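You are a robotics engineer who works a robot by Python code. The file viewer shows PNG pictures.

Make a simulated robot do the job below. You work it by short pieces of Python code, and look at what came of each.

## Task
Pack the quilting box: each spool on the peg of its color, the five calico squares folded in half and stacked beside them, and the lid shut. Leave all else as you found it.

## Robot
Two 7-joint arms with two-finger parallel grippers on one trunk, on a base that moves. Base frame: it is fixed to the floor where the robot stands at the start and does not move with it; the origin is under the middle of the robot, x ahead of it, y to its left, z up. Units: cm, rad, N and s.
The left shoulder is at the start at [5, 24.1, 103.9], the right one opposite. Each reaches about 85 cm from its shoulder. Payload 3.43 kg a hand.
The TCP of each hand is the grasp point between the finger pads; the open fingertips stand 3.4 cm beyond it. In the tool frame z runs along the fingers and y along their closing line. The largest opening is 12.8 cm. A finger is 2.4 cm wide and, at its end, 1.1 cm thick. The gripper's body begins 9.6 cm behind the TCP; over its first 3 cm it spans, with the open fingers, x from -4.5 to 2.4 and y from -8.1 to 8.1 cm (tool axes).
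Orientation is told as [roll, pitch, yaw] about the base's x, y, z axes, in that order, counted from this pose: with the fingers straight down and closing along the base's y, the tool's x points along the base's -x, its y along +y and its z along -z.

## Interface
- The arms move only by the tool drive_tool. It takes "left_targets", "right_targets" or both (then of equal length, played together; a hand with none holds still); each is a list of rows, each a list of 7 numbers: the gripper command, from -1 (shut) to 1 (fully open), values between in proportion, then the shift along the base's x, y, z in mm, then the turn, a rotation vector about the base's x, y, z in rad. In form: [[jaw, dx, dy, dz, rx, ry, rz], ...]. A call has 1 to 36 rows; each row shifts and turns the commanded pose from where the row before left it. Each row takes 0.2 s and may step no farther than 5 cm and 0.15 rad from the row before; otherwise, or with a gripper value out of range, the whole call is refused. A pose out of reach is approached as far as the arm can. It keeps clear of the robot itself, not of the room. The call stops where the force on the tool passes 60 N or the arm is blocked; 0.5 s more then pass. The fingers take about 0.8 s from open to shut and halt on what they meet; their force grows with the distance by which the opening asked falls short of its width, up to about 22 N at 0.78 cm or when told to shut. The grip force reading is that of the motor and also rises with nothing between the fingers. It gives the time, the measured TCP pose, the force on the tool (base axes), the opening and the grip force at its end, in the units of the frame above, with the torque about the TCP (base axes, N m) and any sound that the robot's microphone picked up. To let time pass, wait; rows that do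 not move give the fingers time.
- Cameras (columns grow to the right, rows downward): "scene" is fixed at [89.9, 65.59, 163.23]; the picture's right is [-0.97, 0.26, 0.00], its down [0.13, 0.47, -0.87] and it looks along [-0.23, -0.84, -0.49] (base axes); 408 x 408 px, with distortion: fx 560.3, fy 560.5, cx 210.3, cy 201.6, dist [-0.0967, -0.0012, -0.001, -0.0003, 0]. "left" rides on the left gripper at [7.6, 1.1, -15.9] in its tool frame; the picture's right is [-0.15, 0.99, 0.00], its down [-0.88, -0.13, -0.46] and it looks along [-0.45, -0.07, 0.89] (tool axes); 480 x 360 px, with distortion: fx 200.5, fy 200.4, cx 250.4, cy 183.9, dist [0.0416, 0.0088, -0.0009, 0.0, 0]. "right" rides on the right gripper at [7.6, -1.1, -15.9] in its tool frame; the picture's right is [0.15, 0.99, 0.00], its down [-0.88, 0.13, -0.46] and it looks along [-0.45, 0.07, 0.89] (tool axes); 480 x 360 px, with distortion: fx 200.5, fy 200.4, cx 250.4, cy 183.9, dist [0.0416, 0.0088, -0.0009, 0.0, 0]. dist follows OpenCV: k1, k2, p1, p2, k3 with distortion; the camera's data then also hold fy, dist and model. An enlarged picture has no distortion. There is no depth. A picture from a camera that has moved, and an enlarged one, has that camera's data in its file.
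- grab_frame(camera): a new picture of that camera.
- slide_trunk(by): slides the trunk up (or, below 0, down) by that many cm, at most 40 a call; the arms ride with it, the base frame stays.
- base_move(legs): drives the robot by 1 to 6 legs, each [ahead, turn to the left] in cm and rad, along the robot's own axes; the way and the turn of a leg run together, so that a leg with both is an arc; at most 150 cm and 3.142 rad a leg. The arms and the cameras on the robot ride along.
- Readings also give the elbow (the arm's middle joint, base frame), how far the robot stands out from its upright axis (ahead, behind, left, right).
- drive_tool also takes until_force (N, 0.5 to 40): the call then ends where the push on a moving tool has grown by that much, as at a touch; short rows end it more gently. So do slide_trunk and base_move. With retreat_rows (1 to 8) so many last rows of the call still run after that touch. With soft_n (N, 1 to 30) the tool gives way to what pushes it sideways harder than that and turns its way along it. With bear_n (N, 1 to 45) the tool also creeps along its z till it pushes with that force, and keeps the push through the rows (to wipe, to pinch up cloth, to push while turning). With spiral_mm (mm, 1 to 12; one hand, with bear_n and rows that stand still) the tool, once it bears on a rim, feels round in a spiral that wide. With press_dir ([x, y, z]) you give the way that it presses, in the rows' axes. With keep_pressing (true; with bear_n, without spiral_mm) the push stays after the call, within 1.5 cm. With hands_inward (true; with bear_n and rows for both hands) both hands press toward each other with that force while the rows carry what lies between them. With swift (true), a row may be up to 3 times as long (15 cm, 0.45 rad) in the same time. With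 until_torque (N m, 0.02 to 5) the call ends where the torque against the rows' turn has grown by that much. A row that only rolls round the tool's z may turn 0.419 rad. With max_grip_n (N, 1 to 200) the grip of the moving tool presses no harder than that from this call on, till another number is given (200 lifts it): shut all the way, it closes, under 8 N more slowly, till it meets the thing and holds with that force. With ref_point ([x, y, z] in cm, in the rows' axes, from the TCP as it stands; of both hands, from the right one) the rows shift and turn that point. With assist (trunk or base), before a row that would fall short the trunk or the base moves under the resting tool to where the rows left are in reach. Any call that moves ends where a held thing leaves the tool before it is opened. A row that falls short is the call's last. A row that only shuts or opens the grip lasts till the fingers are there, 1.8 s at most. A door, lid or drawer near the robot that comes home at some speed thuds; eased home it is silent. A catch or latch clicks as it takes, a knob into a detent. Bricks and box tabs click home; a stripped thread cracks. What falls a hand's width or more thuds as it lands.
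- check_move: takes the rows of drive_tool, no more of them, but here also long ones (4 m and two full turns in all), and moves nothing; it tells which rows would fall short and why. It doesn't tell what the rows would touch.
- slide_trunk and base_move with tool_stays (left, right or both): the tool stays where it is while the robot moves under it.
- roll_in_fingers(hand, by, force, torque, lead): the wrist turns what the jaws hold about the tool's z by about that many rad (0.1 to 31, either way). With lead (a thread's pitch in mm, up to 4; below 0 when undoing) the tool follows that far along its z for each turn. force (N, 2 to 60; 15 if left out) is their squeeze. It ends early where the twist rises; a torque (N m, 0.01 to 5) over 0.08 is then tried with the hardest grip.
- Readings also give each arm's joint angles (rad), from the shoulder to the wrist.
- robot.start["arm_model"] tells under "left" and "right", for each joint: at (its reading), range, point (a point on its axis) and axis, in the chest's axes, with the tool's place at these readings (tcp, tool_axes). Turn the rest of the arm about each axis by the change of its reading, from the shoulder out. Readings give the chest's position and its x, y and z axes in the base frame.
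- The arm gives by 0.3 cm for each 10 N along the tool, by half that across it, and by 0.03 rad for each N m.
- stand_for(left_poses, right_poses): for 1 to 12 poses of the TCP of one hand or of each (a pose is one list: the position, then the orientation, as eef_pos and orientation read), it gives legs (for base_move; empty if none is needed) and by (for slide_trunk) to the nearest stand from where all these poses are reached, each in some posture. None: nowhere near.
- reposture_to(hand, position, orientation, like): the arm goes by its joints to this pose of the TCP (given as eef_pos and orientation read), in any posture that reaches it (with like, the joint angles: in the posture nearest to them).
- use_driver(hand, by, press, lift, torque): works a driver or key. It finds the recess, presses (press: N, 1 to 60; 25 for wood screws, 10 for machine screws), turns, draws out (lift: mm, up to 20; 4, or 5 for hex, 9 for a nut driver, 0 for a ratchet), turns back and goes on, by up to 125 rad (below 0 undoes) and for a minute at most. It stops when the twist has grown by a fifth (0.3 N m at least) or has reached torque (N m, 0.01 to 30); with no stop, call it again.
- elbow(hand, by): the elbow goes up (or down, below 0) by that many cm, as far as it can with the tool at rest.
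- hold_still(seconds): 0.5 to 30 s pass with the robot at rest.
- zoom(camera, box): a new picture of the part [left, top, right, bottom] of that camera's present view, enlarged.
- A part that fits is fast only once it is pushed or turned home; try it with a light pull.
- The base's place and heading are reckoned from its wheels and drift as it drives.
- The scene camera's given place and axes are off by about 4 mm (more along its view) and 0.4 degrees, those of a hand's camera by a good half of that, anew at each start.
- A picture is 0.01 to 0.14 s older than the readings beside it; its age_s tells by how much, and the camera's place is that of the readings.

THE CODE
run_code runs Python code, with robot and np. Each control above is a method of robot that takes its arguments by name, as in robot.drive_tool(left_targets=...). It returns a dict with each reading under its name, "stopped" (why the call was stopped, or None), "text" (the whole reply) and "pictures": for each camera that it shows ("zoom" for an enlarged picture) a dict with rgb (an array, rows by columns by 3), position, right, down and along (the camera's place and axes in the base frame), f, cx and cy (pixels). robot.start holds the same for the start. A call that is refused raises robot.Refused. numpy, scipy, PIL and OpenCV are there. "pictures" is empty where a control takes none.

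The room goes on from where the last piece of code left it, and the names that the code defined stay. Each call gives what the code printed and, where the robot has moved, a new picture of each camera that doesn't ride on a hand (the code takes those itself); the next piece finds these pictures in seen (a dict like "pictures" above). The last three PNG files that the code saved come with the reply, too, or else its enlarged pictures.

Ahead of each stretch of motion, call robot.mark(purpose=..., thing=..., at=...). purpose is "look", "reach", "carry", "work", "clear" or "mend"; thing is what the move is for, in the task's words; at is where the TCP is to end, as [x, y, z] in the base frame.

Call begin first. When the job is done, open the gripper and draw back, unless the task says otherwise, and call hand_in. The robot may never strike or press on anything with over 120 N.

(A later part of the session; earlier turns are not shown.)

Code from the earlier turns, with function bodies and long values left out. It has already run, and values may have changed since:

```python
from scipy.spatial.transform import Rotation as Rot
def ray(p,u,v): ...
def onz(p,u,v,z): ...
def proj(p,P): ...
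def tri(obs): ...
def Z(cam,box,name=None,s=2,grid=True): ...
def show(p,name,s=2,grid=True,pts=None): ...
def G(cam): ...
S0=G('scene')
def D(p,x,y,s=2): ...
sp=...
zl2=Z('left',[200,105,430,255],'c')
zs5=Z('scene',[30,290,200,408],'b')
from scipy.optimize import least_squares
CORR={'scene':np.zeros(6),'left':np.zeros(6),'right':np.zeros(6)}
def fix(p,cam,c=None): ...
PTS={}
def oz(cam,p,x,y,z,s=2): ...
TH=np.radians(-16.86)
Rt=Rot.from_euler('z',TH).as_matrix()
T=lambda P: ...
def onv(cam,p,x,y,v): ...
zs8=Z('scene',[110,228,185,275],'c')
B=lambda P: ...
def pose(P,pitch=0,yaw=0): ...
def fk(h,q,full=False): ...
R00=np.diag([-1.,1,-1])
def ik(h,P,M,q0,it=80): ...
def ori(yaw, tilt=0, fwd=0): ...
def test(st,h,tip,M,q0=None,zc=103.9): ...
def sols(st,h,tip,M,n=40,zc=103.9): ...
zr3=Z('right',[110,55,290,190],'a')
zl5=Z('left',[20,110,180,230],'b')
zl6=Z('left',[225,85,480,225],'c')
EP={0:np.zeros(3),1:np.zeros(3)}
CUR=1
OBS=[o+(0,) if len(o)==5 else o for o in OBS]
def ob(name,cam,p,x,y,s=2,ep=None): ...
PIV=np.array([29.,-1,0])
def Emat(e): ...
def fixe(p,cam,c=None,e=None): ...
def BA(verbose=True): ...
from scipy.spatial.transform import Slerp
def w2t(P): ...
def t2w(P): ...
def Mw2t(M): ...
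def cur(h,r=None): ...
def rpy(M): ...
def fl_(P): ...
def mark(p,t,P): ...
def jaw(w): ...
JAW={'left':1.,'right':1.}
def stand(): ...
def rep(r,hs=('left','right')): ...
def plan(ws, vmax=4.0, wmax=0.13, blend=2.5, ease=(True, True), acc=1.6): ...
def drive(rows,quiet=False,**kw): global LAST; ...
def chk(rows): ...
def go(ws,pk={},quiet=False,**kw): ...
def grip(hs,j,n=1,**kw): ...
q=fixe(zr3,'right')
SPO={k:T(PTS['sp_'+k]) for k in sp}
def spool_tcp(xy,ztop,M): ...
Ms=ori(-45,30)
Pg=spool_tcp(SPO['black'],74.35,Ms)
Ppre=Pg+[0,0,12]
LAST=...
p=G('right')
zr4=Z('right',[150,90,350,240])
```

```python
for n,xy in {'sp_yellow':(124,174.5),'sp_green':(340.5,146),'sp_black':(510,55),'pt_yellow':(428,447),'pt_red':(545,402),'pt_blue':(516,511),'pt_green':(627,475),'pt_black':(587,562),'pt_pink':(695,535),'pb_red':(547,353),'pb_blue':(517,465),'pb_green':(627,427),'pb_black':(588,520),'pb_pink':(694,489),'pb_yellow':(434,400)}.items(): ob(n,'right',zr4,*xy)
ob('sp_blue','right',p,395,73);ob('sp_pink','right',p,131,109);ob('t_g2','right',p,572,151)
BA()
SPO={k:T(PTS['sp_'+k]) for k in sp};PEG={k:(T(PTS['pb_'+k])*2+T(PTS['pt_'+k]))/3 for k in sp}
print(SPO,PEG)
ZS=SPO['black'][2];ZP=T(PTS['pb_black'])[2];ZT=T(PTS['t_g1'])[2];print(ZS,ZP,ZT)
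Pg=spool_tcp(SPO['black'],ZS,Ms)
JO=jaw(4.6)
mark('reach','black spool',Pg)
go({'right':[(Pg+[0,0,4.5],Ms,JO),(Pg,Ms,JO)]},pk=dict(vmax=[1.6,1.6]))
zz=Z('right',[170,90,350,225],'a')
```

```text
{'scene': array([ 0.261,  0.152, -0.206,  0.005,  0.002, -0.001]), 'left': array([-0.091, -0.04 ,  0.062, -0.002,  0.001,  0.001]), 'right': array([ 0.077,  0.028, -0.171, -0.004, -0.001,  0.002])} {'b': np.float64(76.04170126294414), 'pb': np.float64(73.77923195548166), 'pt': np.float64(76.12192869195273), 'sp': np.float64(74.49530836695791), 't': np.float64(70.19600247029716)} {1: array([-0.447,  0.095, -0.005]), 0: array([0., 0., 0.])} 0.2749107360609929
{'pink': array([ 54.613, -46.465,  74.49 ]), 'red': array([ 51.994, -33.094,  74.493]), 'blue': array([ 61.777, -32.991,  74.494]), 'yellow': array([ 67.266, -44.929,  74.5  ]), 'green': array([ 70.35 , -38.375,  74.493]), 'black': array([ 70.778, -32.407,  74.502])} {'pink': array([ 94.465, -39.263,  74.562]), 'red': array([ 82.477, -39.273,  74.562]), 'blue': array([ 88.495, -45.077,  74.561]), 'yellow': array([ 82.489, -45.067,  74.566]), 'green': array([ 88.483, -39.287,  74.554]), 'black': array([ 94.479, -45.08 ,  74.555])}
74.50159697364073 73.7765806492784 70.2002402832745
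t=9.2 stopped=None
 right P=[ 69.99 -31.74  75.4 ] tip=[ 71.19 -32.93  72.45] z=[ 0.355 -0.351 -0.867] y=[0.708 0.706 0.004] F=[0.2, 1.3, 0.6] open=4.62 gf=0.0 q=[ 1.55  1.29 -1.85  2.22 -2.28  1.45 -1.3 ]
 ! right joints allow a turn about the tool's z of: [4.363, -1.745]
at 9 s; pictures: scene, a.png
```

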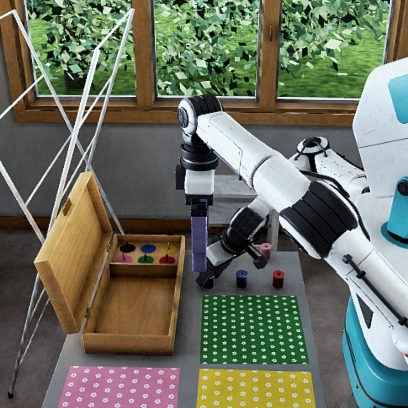

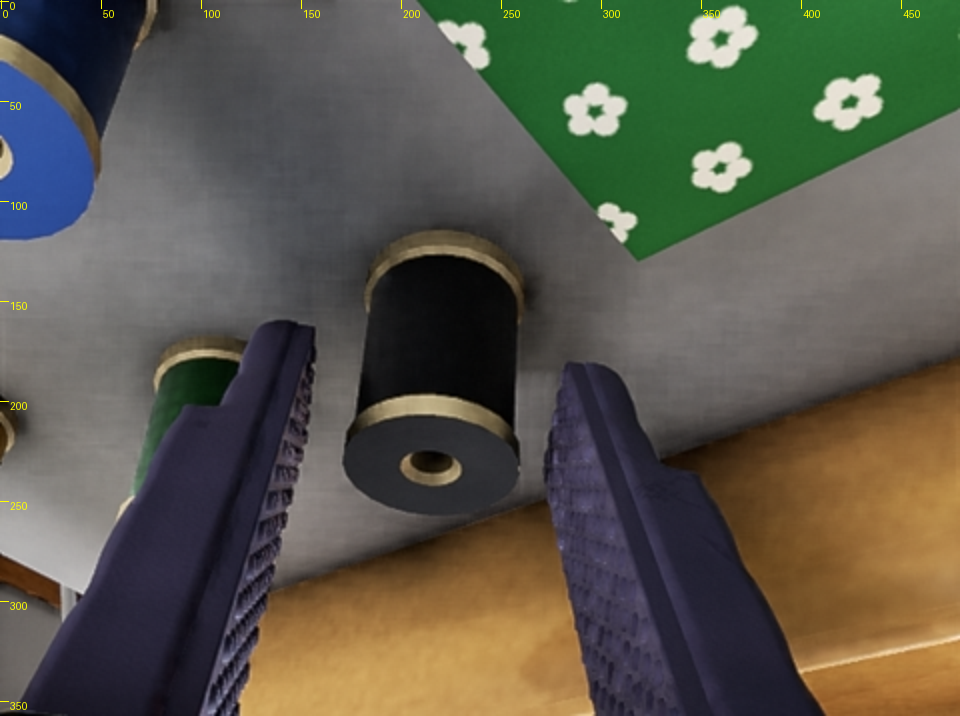

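```python
def circ(c,r,n=24): return [B(np.array(c)+[r*np.cos(a),r*np.sin(a),0]) for a in np.linspace(0,2*np.pi,n,endpoint=False)]
def pick_carry(k,lift=9.3):
    global OFF,Pon,Mh
    P0,Mh=cur('right');OFF=P0-np.array([SPO[k][0],SPO[k][1],ZT])
    grip(['right'],-1,max_grip_n=14)
    Pon=np.array([PEG[k][0],PEG[k][1],ZP])+OFF
    mark('carry',k+' spool',Pon)
    top=P0[2]+lift
    go({'right':[([P0[0],P0[1],top],Mh,-1),([Pon[0],Pon[1],top],Mh,-1),(Pon+[0,0,3.0],Mh,-1)]},pk=dict(vmax=[3.2,4,2],blend=1.6))
    view(k)
def view(k):
    P,M=cur('right');b=P-OFF
    z=Z('right',[200,105,320,195]);show(fixe(z,'right'),'a',pts=circ(b,1.6,12)+circ(b+[0,0,ZS-ZT],1.6,12)+[B(b+[0,0,ZS-ZT]),PTS['pt_'+k],PTS['pb_'+k]])
    u,v=proj(fix(S0,'scene'),B(b))[0]
    z=Z('scene',[u-34,v-34,u+34,v+34]);show(fixe(z,'scene'),'b',pts=circ(b,1.6,12)+[PTS['pt_'+k],PTS['pb_'+k]])
pick_carry('black')
```

```text
t=10.4 stopped=None
 right P=[ 69.99 -31.74  75.39] tip=[ 71.19 -32.93  72.44] z=[ 0.355 -0.351 -0.867] y=[0.708 0.706 0.004] F=[0.4, 1.7, 0.7] open=3.12 gf=12.4 q=[ 1.55  1.29 -1.85  2.22 -2.28  1.45 -1.3 ]
 ! right joints allow a turn about the tool's z of: [4.363, -1.745]
t=13.4 stopped=None
 right P=[ 93.7  -44.38  81.98] tip=[ 94.91 -45.58  79.04] z=[ 0.356 -0.352 -0.866] y=[0.708 0.706 0.004] F=[-0.1, 1.5, 1.2] open=3.12 gf=12.2 q=[ 1.62  0.82 -1.73  0.97 -1.92  1.19 -2.11]
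 ! right joints allow a turn about the tool's z of: [5.236, -0.873]
at 13 s; pictures: scene, a.png, b.png
```

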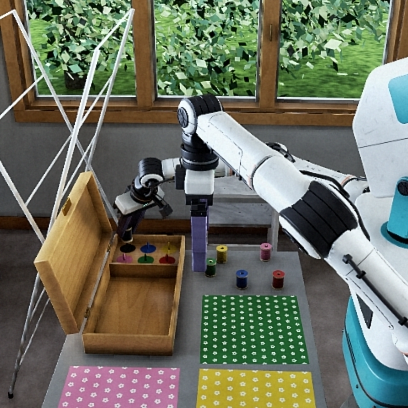

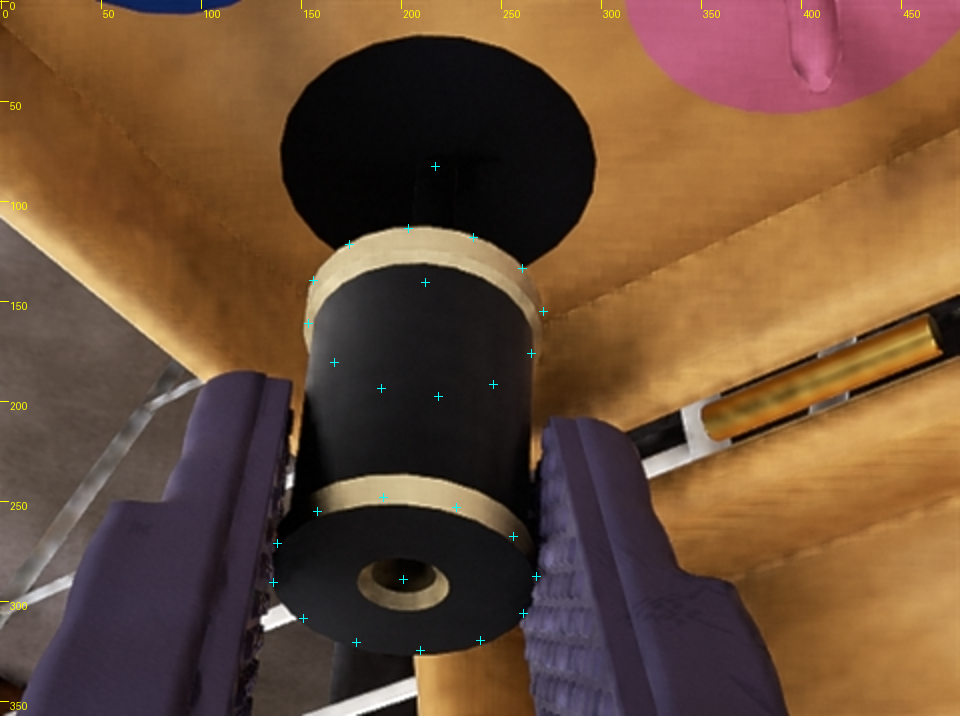

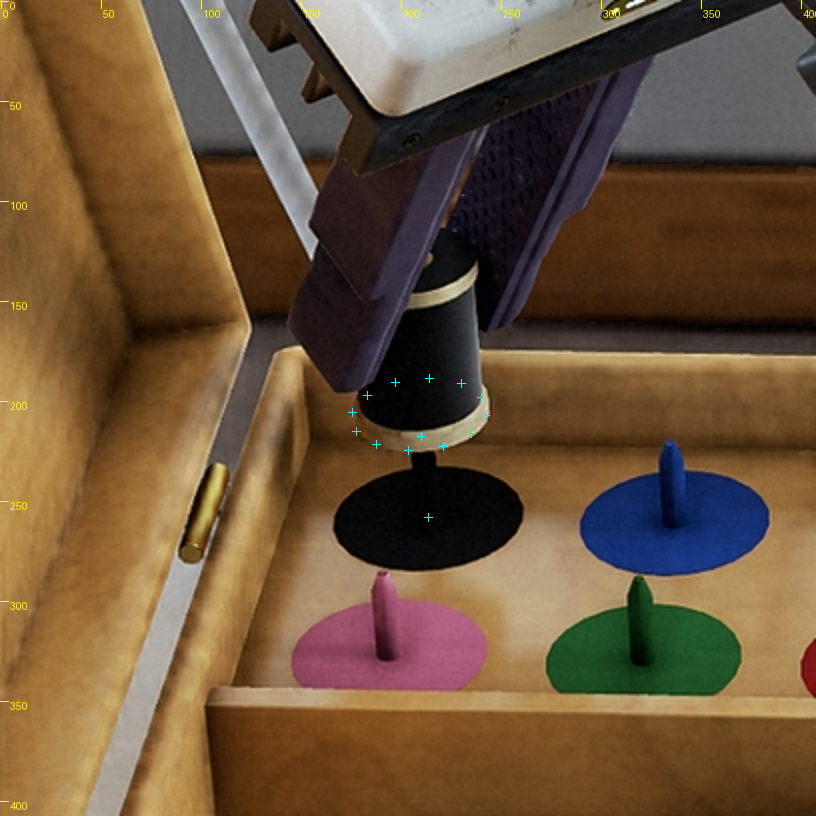

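```python
def lower(k):
    go({'right':[(Pon+[0,0,.03],Mh,-1)]},pk=dict(vmax=.6,acc=1),until_force=7)
    view(k)
lower('black')
```

```text
t=15.1 stopped=None
 right P=[ 93.66 -44.46  79.  ] tip=[ 94.87 -45.66  76.05] z=[ 0.355 -0.351 -0.867] y=[0.708 0.706 0.004] F=[0.2, 1.3, 0.7] open=3.09 gf=12.2 q=[ 1.56  0.82 -1.74  0.95 -1.92  1.13 -2.09]
 ! right joints allow a turn about the tool's z of: [5.236, -0.873]
at 15 s; pictures: scene, a.png, b.png
```

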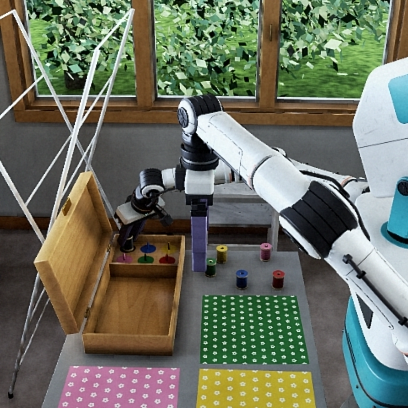

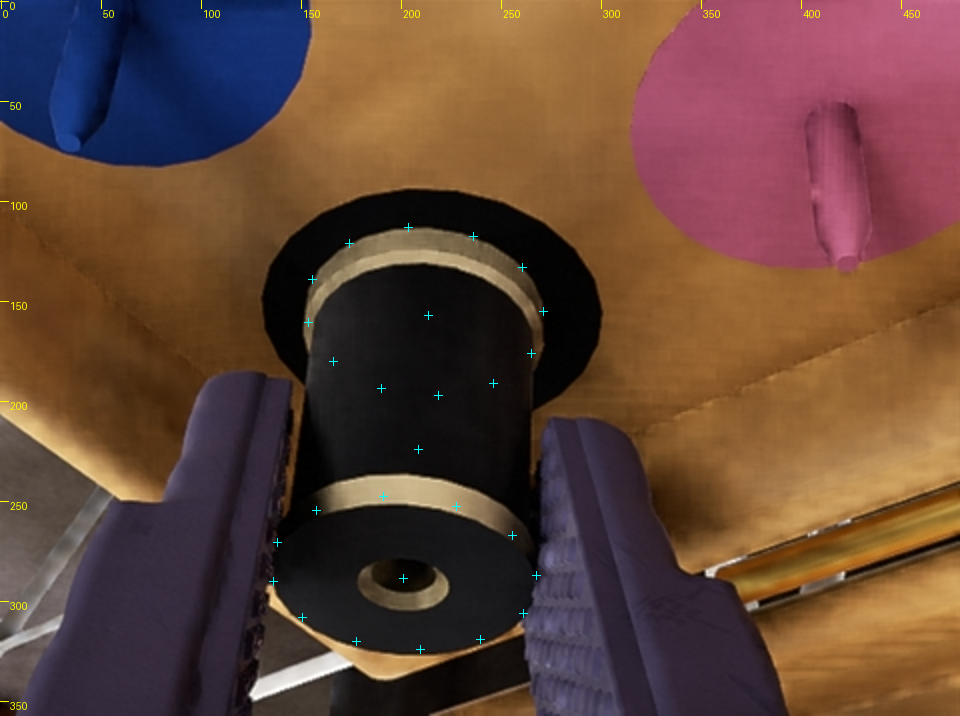

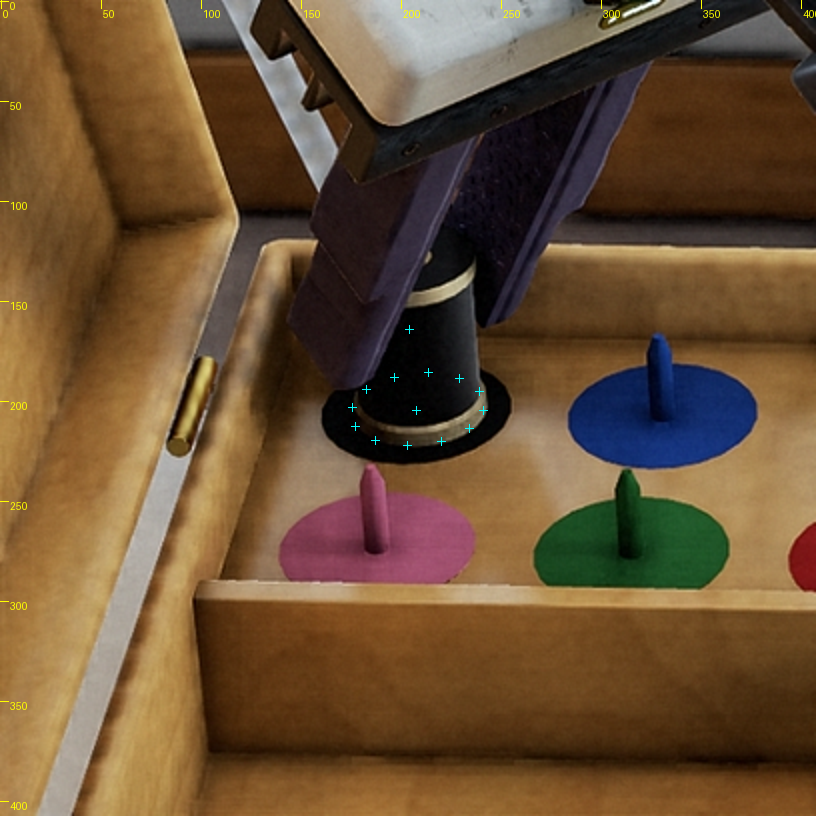

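```python
JR=jaw(4.2)
def release_to(kprev,k,M):
    P0,M0=cur('right')
    mark('clear',kprev+' spool',P0+[0,0,5])
    grip(['right'],JR,quiet=True)
    Pg=spool_tcp(SPO[k],ZS,M)
    mark('reach',k+' spool',Pg)
    top=P0[2]+5.5
    go({'right':[([P0[0],P0[1],top],M0,JR),([Pg[0],Pg[1],top-2],M,JO),(Pg,M,JO)]},pk=dict(vmax=[2.8,4.3,2.4],blend=1.6))
    z=Z('right',[170,90,350,225]);show(fixe(z,'right'),'a',pts=circ(SPO[k],1.6,12)+[PTS['sp_'+k]])
    z=Z('scene',[108,222,188,282],'b')
release_to('black','pink',Ms)
```

```text
t=19.6 stopped=None
 right P=[ 53.81 -45.63  75.38] tip=[ 55.02 -46.83  72.44] z=[ 0.356 -0.352 -0.865] y=[0.706 0.708 0.003] F=[-0.6, 1.9, -0.3] open=4.59 gf=0.0 q=[ 1.71  2.21 -2.    2.42 -2.35  1.18 -1.97]
 ! right joints allow a turn about the tool's z of: [5.411, -2.269]
at 20 s; pictures: scene, a.png, b.png
```

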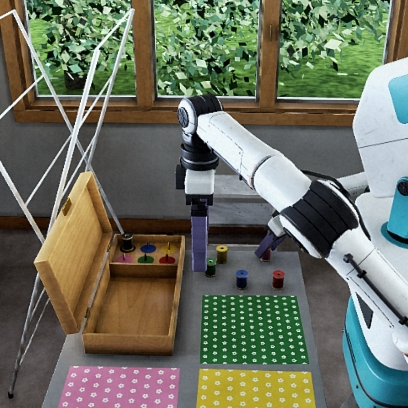

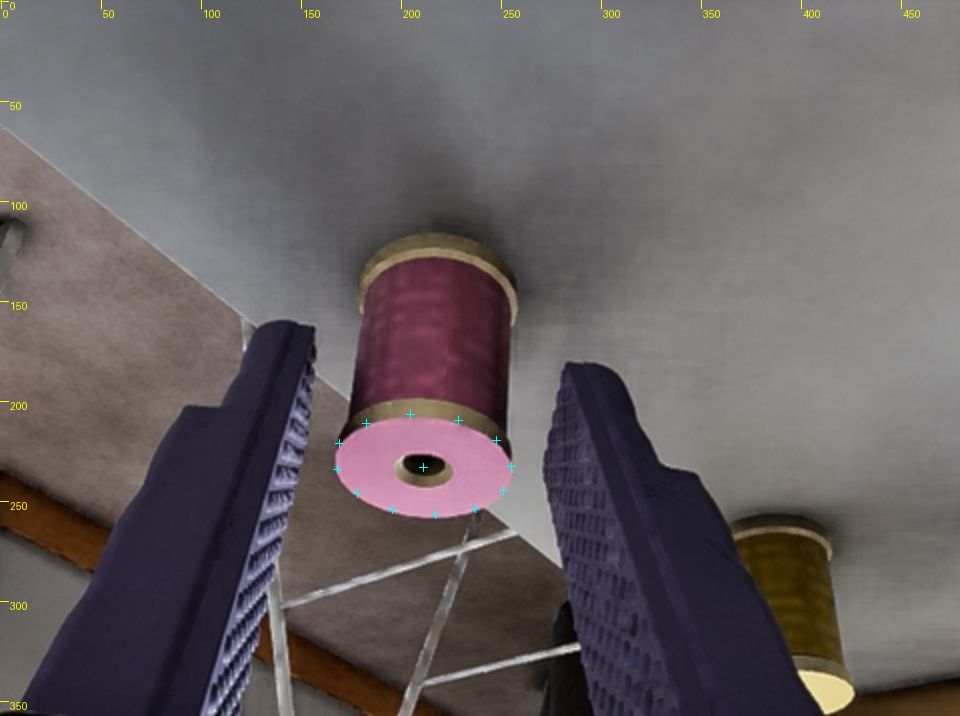

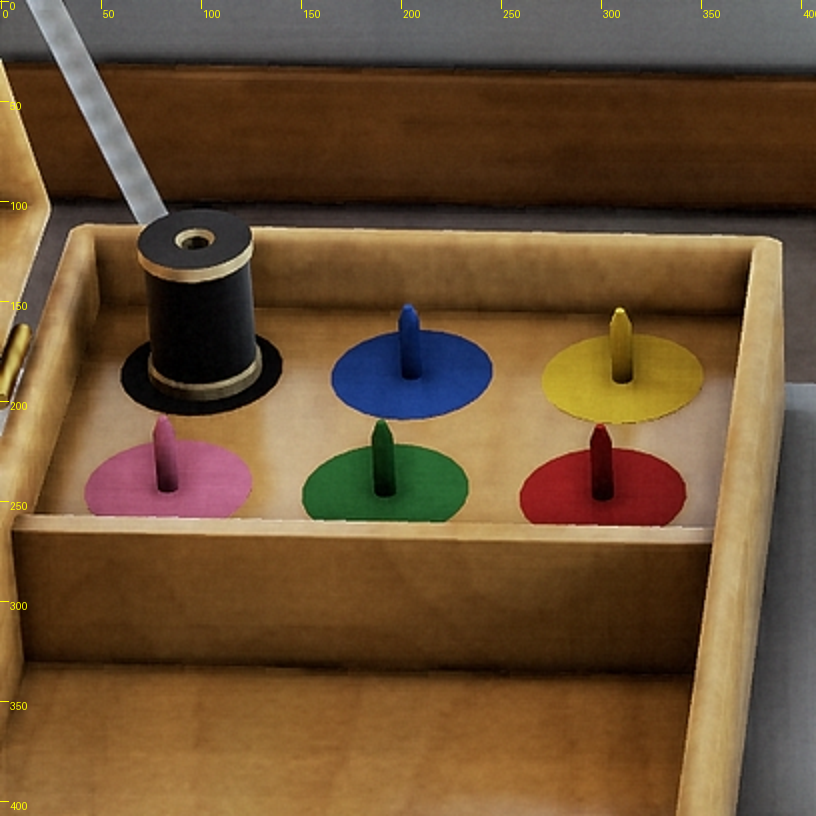

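```python
def pick_carry(k,lift=9.3):
    global OFF,Pon,Mh
    P0,Mh=cur('right');OFF=P0-np.array([SPO[k][0],SPO[k][1],ZT])
    y=Mh[:,1]*[1,1,0];OFF=OFF-y*(OFF@y)
    grip(['right'],-1,max_grip_n=14)
    Pon=np.array([PEG[k][0],PEG[k][1],ZP])+OFF
    mark('carry',k+' spool',Pon)
    top=P0[2]+lift
    go({'right':[([P0[0],P0[1],top],Mh,-1),([Pon[0],Pon[1],top],Mh,-1),(Pon+[0,0,3.0],Mh,-1)]},pk=dict(vmax=[3.2,4,2],blend=1.6))
    view(k)
pick_carry('pink')
```

```text
t=20.7 stopped=None
 right P=[ 53.82 -45.64  75.37] tip=[ 55.04 -46.84  72.43] z=[ 0.358 -0.354 -0.864] y=[0.706 0.708 0.003] F=[-0.9, 2.0, -0.1] open=3.12 gf=12.3 q=[ 1.71  2.21 -2.    2.42 -2.35  1.18 -1.97]
 ! right joints allow a turn about the tool's z of: [5.411, -2.269]
t=24.3 stopped=None
 right P=[ 93.65 -38.44  81.97] tip=[ 94.86 -39.64  79.03] z=[ 0.357 -0.354 -0.864] y=[0.707 0.708 0.002] F=[0.1, 1.2, 1.3] open=3.12 gf=12.0 q=[ 1.6   0.79 -1.68  1.1  -2.    1.27 -1.95]
 ! right joints allow a turn about the tool's z of: [5.061, -1.047]
at 24 s; pictures: scene, a.png, b.png
```

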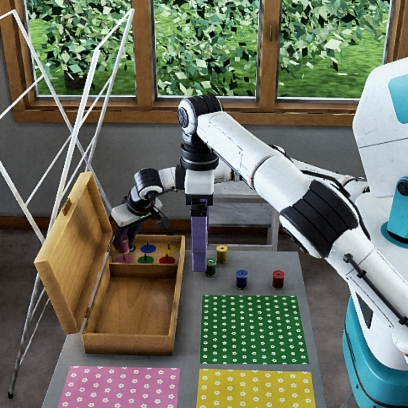

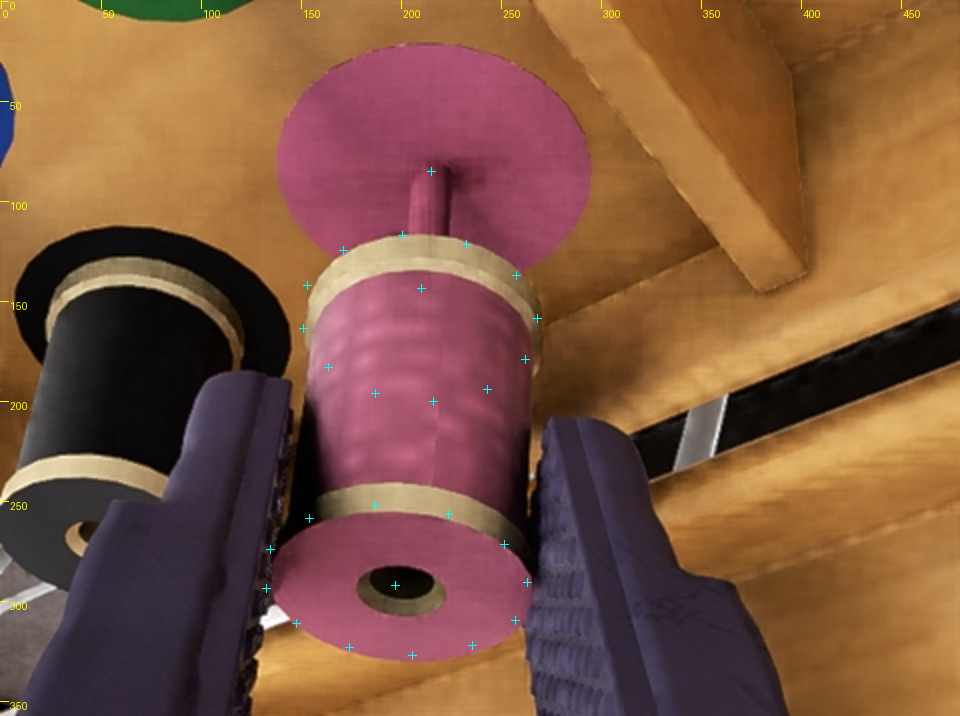

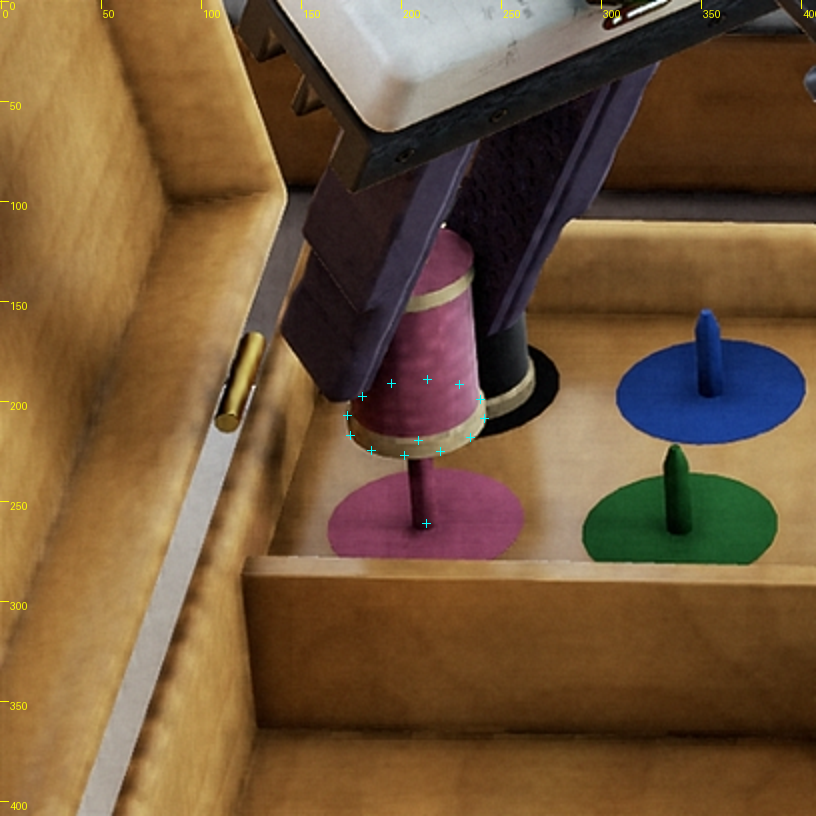

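```python
def seat(k):
    r=go({'right':[(Pon+[0,0,.03],Mh,-1)]},pk=dict(vmax=.6,acc=1),until_force=7)
    z=Z('right',[200,105,320,195]);b=cur('right')[0]-OFF
    show(fixe(z,'right'),'c',pts=circ(b,1.6,12)+[B(b+[0,0,ZS-ZT])])
    return r['stopped'] is None and abs(cur('right')[0][2]-Pon[2])<.2 and r['right_contact_force'][2]<4
if seat('pink'): release_to('pink','blue',ori(-45,25))
```

```text
t=26.1 stopped=None
 right P=[ 93.7  -38.44  79.01] tip=[ 94.91 -39.65  76.07] z=[ 0.357 -0.354 -0.864] y=[0.707 0.708 0.002] F=[0.2, 1.0, 1.6] open=3.12 gf=12.4 q=[ 1.55  0.78 -1.7   1.09 -2.01  1.22 -1.93]
 ! right joints allow a turn about the tool's z of: [5.061, -1.047]
t=30.2 stopped=None
 right P=[ 61.1  -32.38  75.38] tip=[ 62.14 -33.4   72.31] z=[ 0.304 -0.301 -0.904] y=[0.709 0.705 0.005] F=[-0.5, 0.4, 2.3] open=4.62 gf=0.1 q=[ 1.47  1.56 -1.8   2.47 -2.28  1.45 -1.34]
 ! right joints allow a turn about the tool's z of: [4.363, -1.571]
at 30 s; pictures: scene, c.png, a.png, b.png
```

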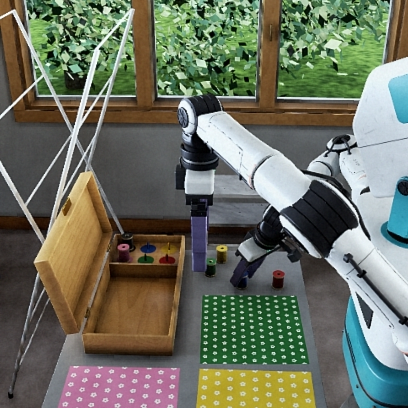

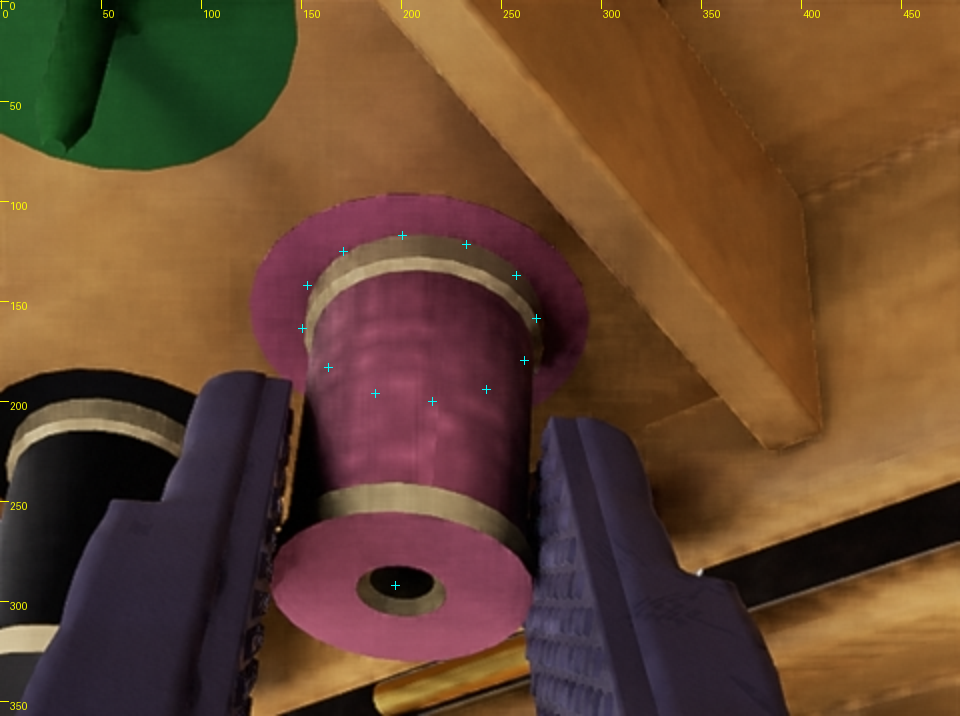

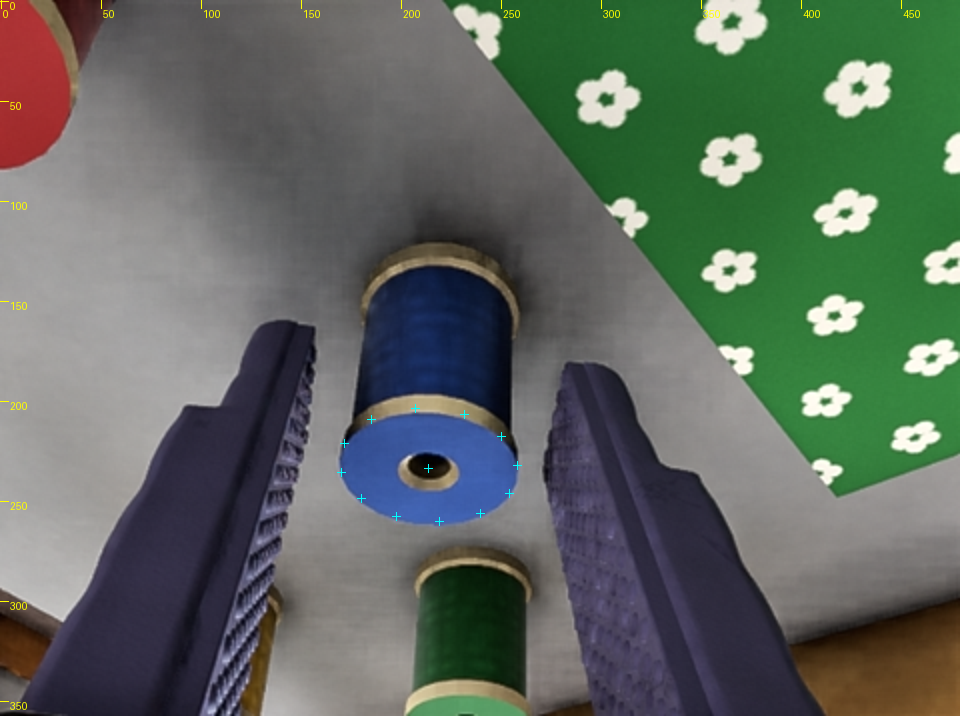

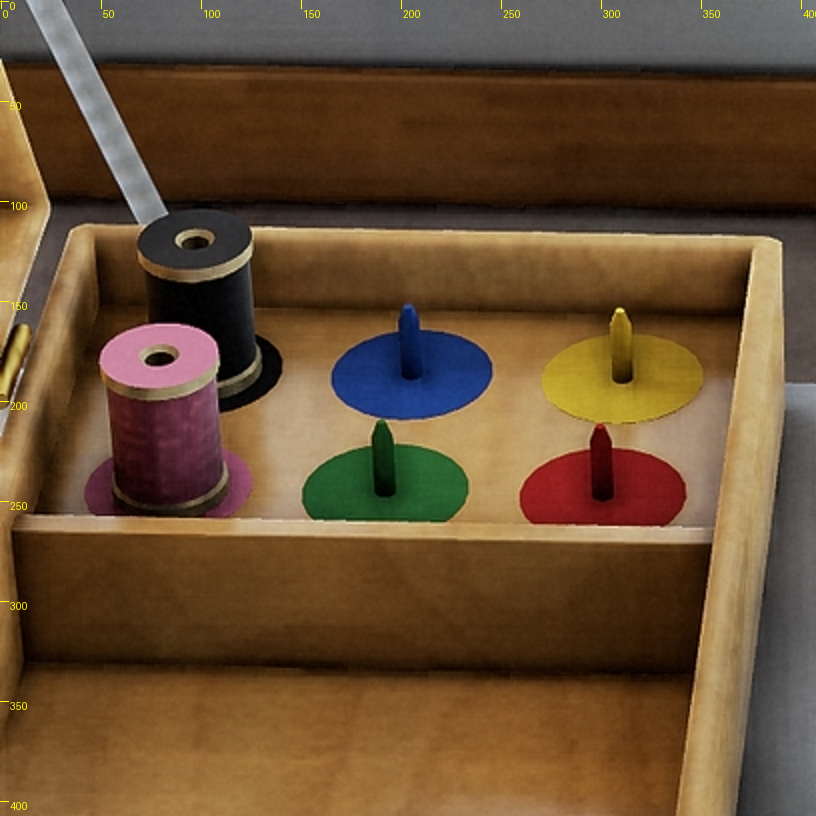

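```python
def pick_carry(k,lift=9.3):
    global OFF,Pon,Mh
    P0,Mh=cur('right');OFF=P0-np.array([SPO[k][0],SPO[k][1],ZT])
    y=Mh[:,1]*[1,1,0];OFF=OFF-y*(OFF@y)-.06*y
    grip(['right'],-1,max_grip_n=14,quiet=True)
    assert 2.8<LAST['right_opening']<3.3
    Pon=np.array([PEG[k][0],PEG[k][1],ZP])+OFF
    mark('carry',k+' spool',Pon)
    top=P0[2]+lift
    go({'right':[([P0[0],P0[1],top],Mh,-1),([Pon[0],Pon[1],top],Mh,-1),(Pon+[0,0,3.0],Mh,-1)]},pk=dict(vmax=[3.2,4,2],blend=1.6))
    view(k)
pick_carry('blue')
```

```text
t=34.6 stopped=None
 right P=[ 87.78 -44.48  81.91] tip=[ 88.82 -45.5   78.84] z=[ 0.304 -0.301 -0.904] y=[0.709 0.705 0.005] F=[0.6, 1.8, 0.3] open=3.03 gf=13.2 q=[ 1.65  1.01 -1.72  1.24 -1.89  1.28 -2.06]
 ! right joints allow a turn about the tool's z of: [5.061, -0.873]
at 35 s; pictures: scene, a.png, b.png
```

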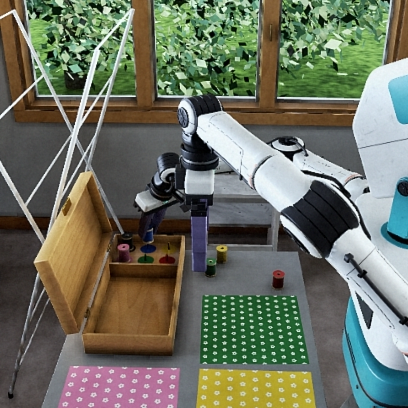

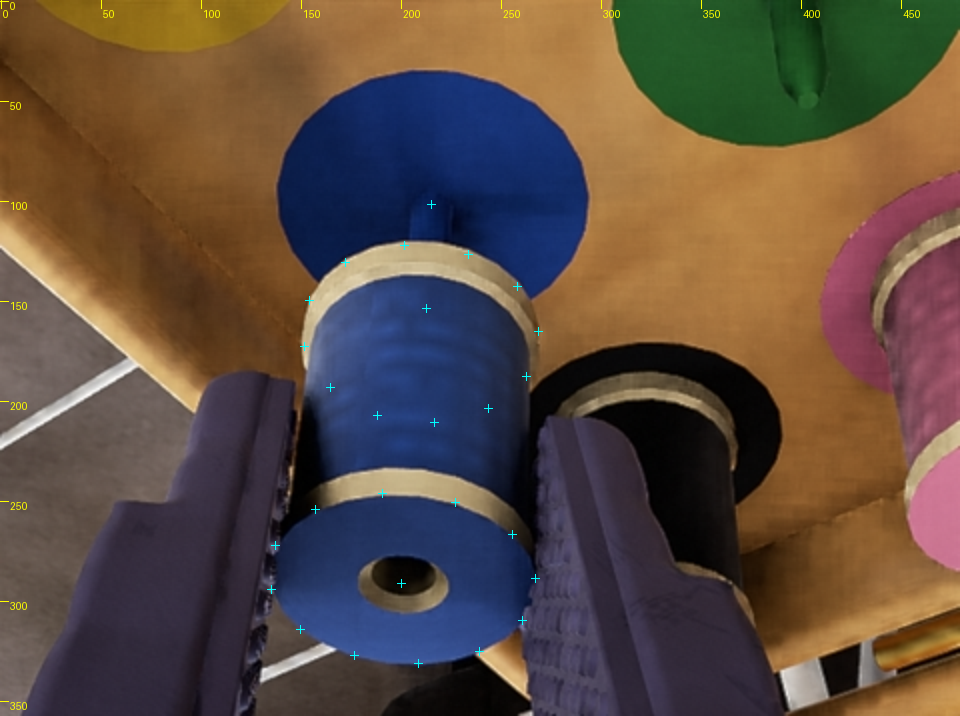

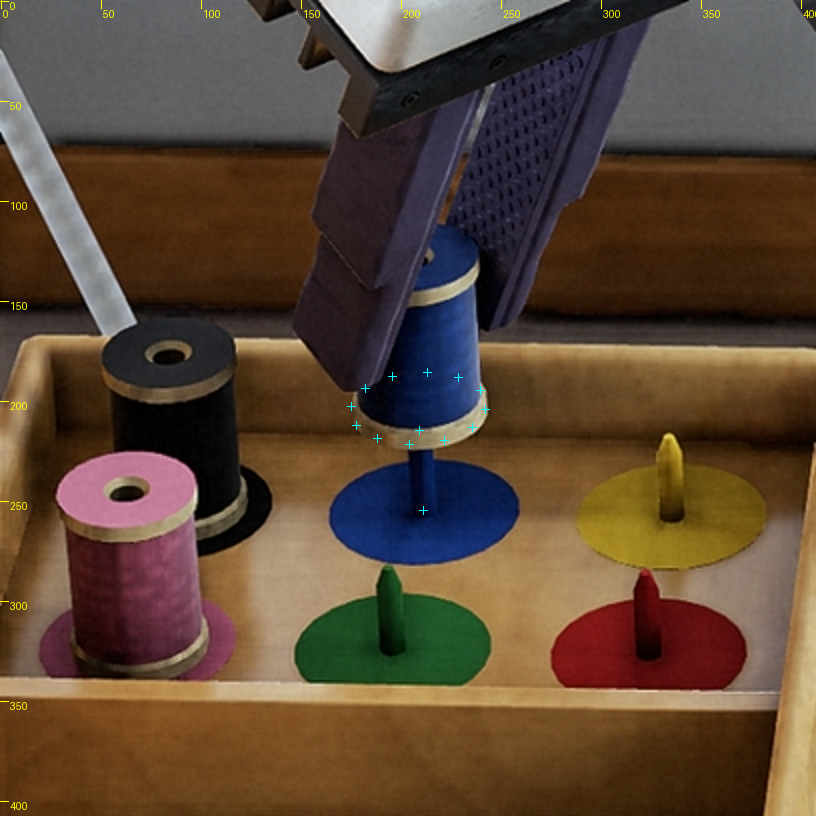

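```python
if seat('blue'):
    release_to('blue','green',ori(-45,25))
    pick_carry('green')
```

```text
t=36.4 stopped=None
 right P=[ 87.83 -44.46  79.07] tip=[ 88.86 -45.48  76.  ] z=[ 0.304 -0.301 -0.904] y=[0.711 0.703 0.005] F=[-0.3, 1.5, 3.2] open=3.03 gf=13.0 q=[ 1.6   1.   -1.73  1.23 -1.91  1.22 -2.04]
 ! right joints allow a turn about the tool's z of: [5.061, -0.873]
t=40.0 stopped=None
 right P=[ 69.7  -37.69  75.54] tip=[ 70.71 -38.7   72.45] z=[ 0.295 -0.298 -0.908] y=[0.71  0.704 0.   ] F=[0.5, 0.2, 1.3] open=4.62 gf=0.0 q=[ 1.52  1.45 -1.76  2.11 -2.14  1.34 -1.58]
 ! right joints allow a turn about the tool's z of: [4.538, -1.396]
t=43.8 stopped=None
 right P=[ 87.82 -38.57  82.18] tip=[ 88.83 -39.58  79.1 ] z=[ 0.297 -0.299 -0.907] y=[0.709 0.705 0.   ] F=[-0.4, 1.0, 0.1] open=3.09 gf=12.2 q=[ 1.64  0.96 -1.69  1.35 -1.93  1.36 -1.91]
 ! right joints allow a turn about the tool's z of: [5.061, -1.047]
at 44 s; pictures: scene, c.png, a.png, b.png
```

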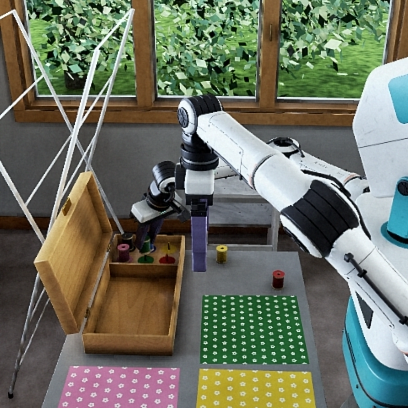

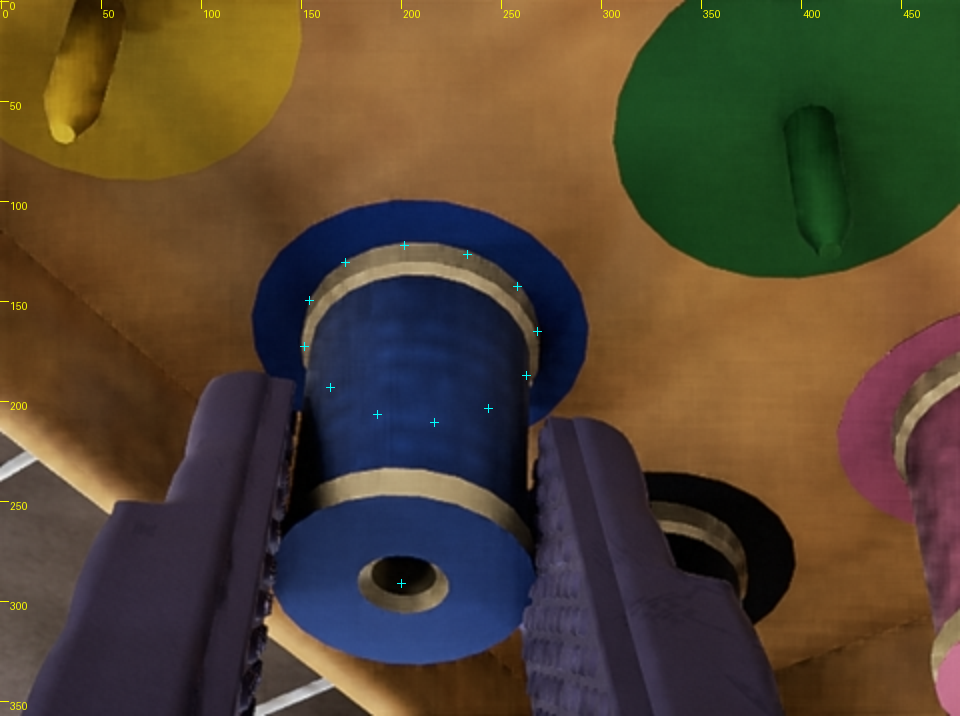

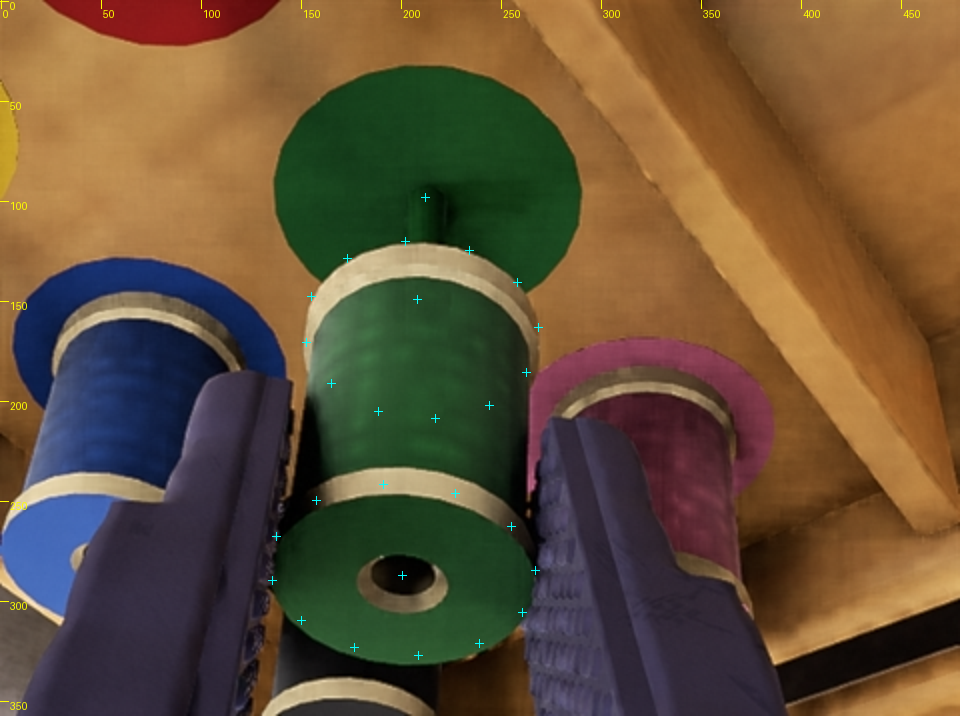

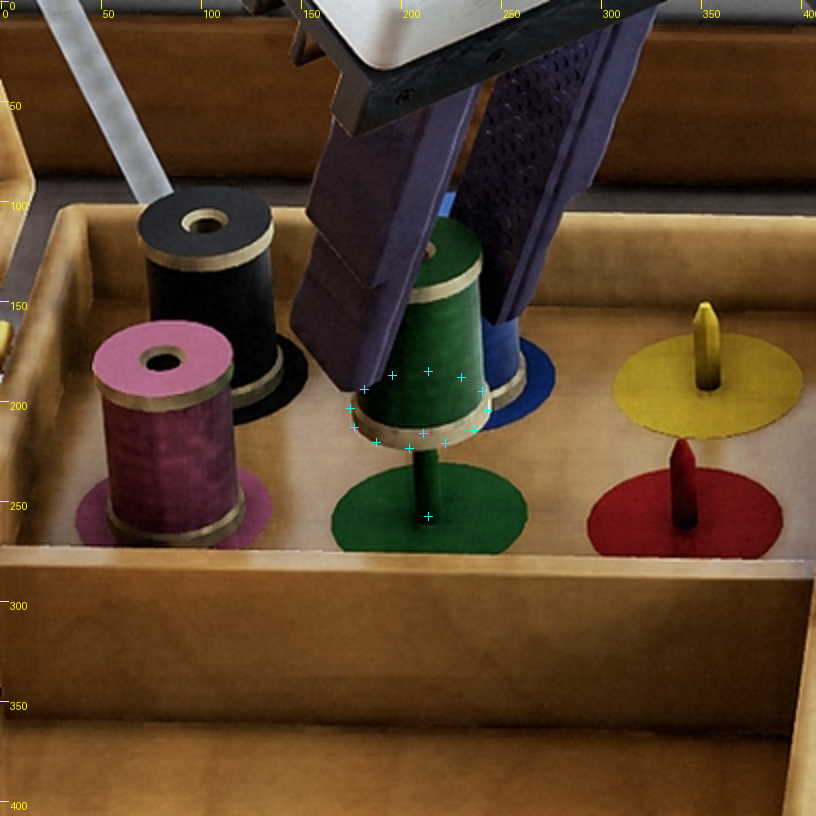

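```python
if seat('green'):
    release_to('green','yellow',ori(-45,20))
    pick_carry('yellow')
```

```text
t=45.5 stopped=None
 right P=[ 87.75 -38.67  79.14] tip=[ 88.76 -39.69  76.06] z=[ 0.297 -0.299 -0.907] y=[ 0.71   0.704 -0.   ] F=[-0.1, 1.2, 1.0] open=3.09 gf=13.3 q=[ 1.58  0.96 -1.7   1.34 -1.95  1.3  -1.89]
 ! right joints allow a turn about the tool's z of: [5.061, -1.047]
t=48.9 stopped=None
 right P=[ 66.72 -44.45  75.55] tip=[ 67.54 -45.3   72.36] z=[ 0.243 -0.25  -0.937] y=[ 0.71   0.704 -0.004] F=[-0.4, 0.9, 1.0] open=4.59 gf=0.0 q=[ 1.51  1.63 -1.72  2.01 -2.    1.26 -1.87]
 ! right joints allow a turn about the tool's z of: [4.887, -1.047]
t=52.4 stopped=None
 right P=[ 81.97 -44.62  82.09] tip=[ 82.79 -45.46  78.9 ] z=[ 0.243 -0.247 -0.938] y=[ 0.709  0.705 -0.002] F=[0.3, 1.2, 0.8] open=3.09 gf=12.9 q=[ 1.67  1.17 -1.7   1.44 -1.84  1.37 -2.06]
 ! right joints allow a turn about the tool's z of: [5.061, -0.873]
at 52 s; pictures: scene, c.png, a.png, b.png
```

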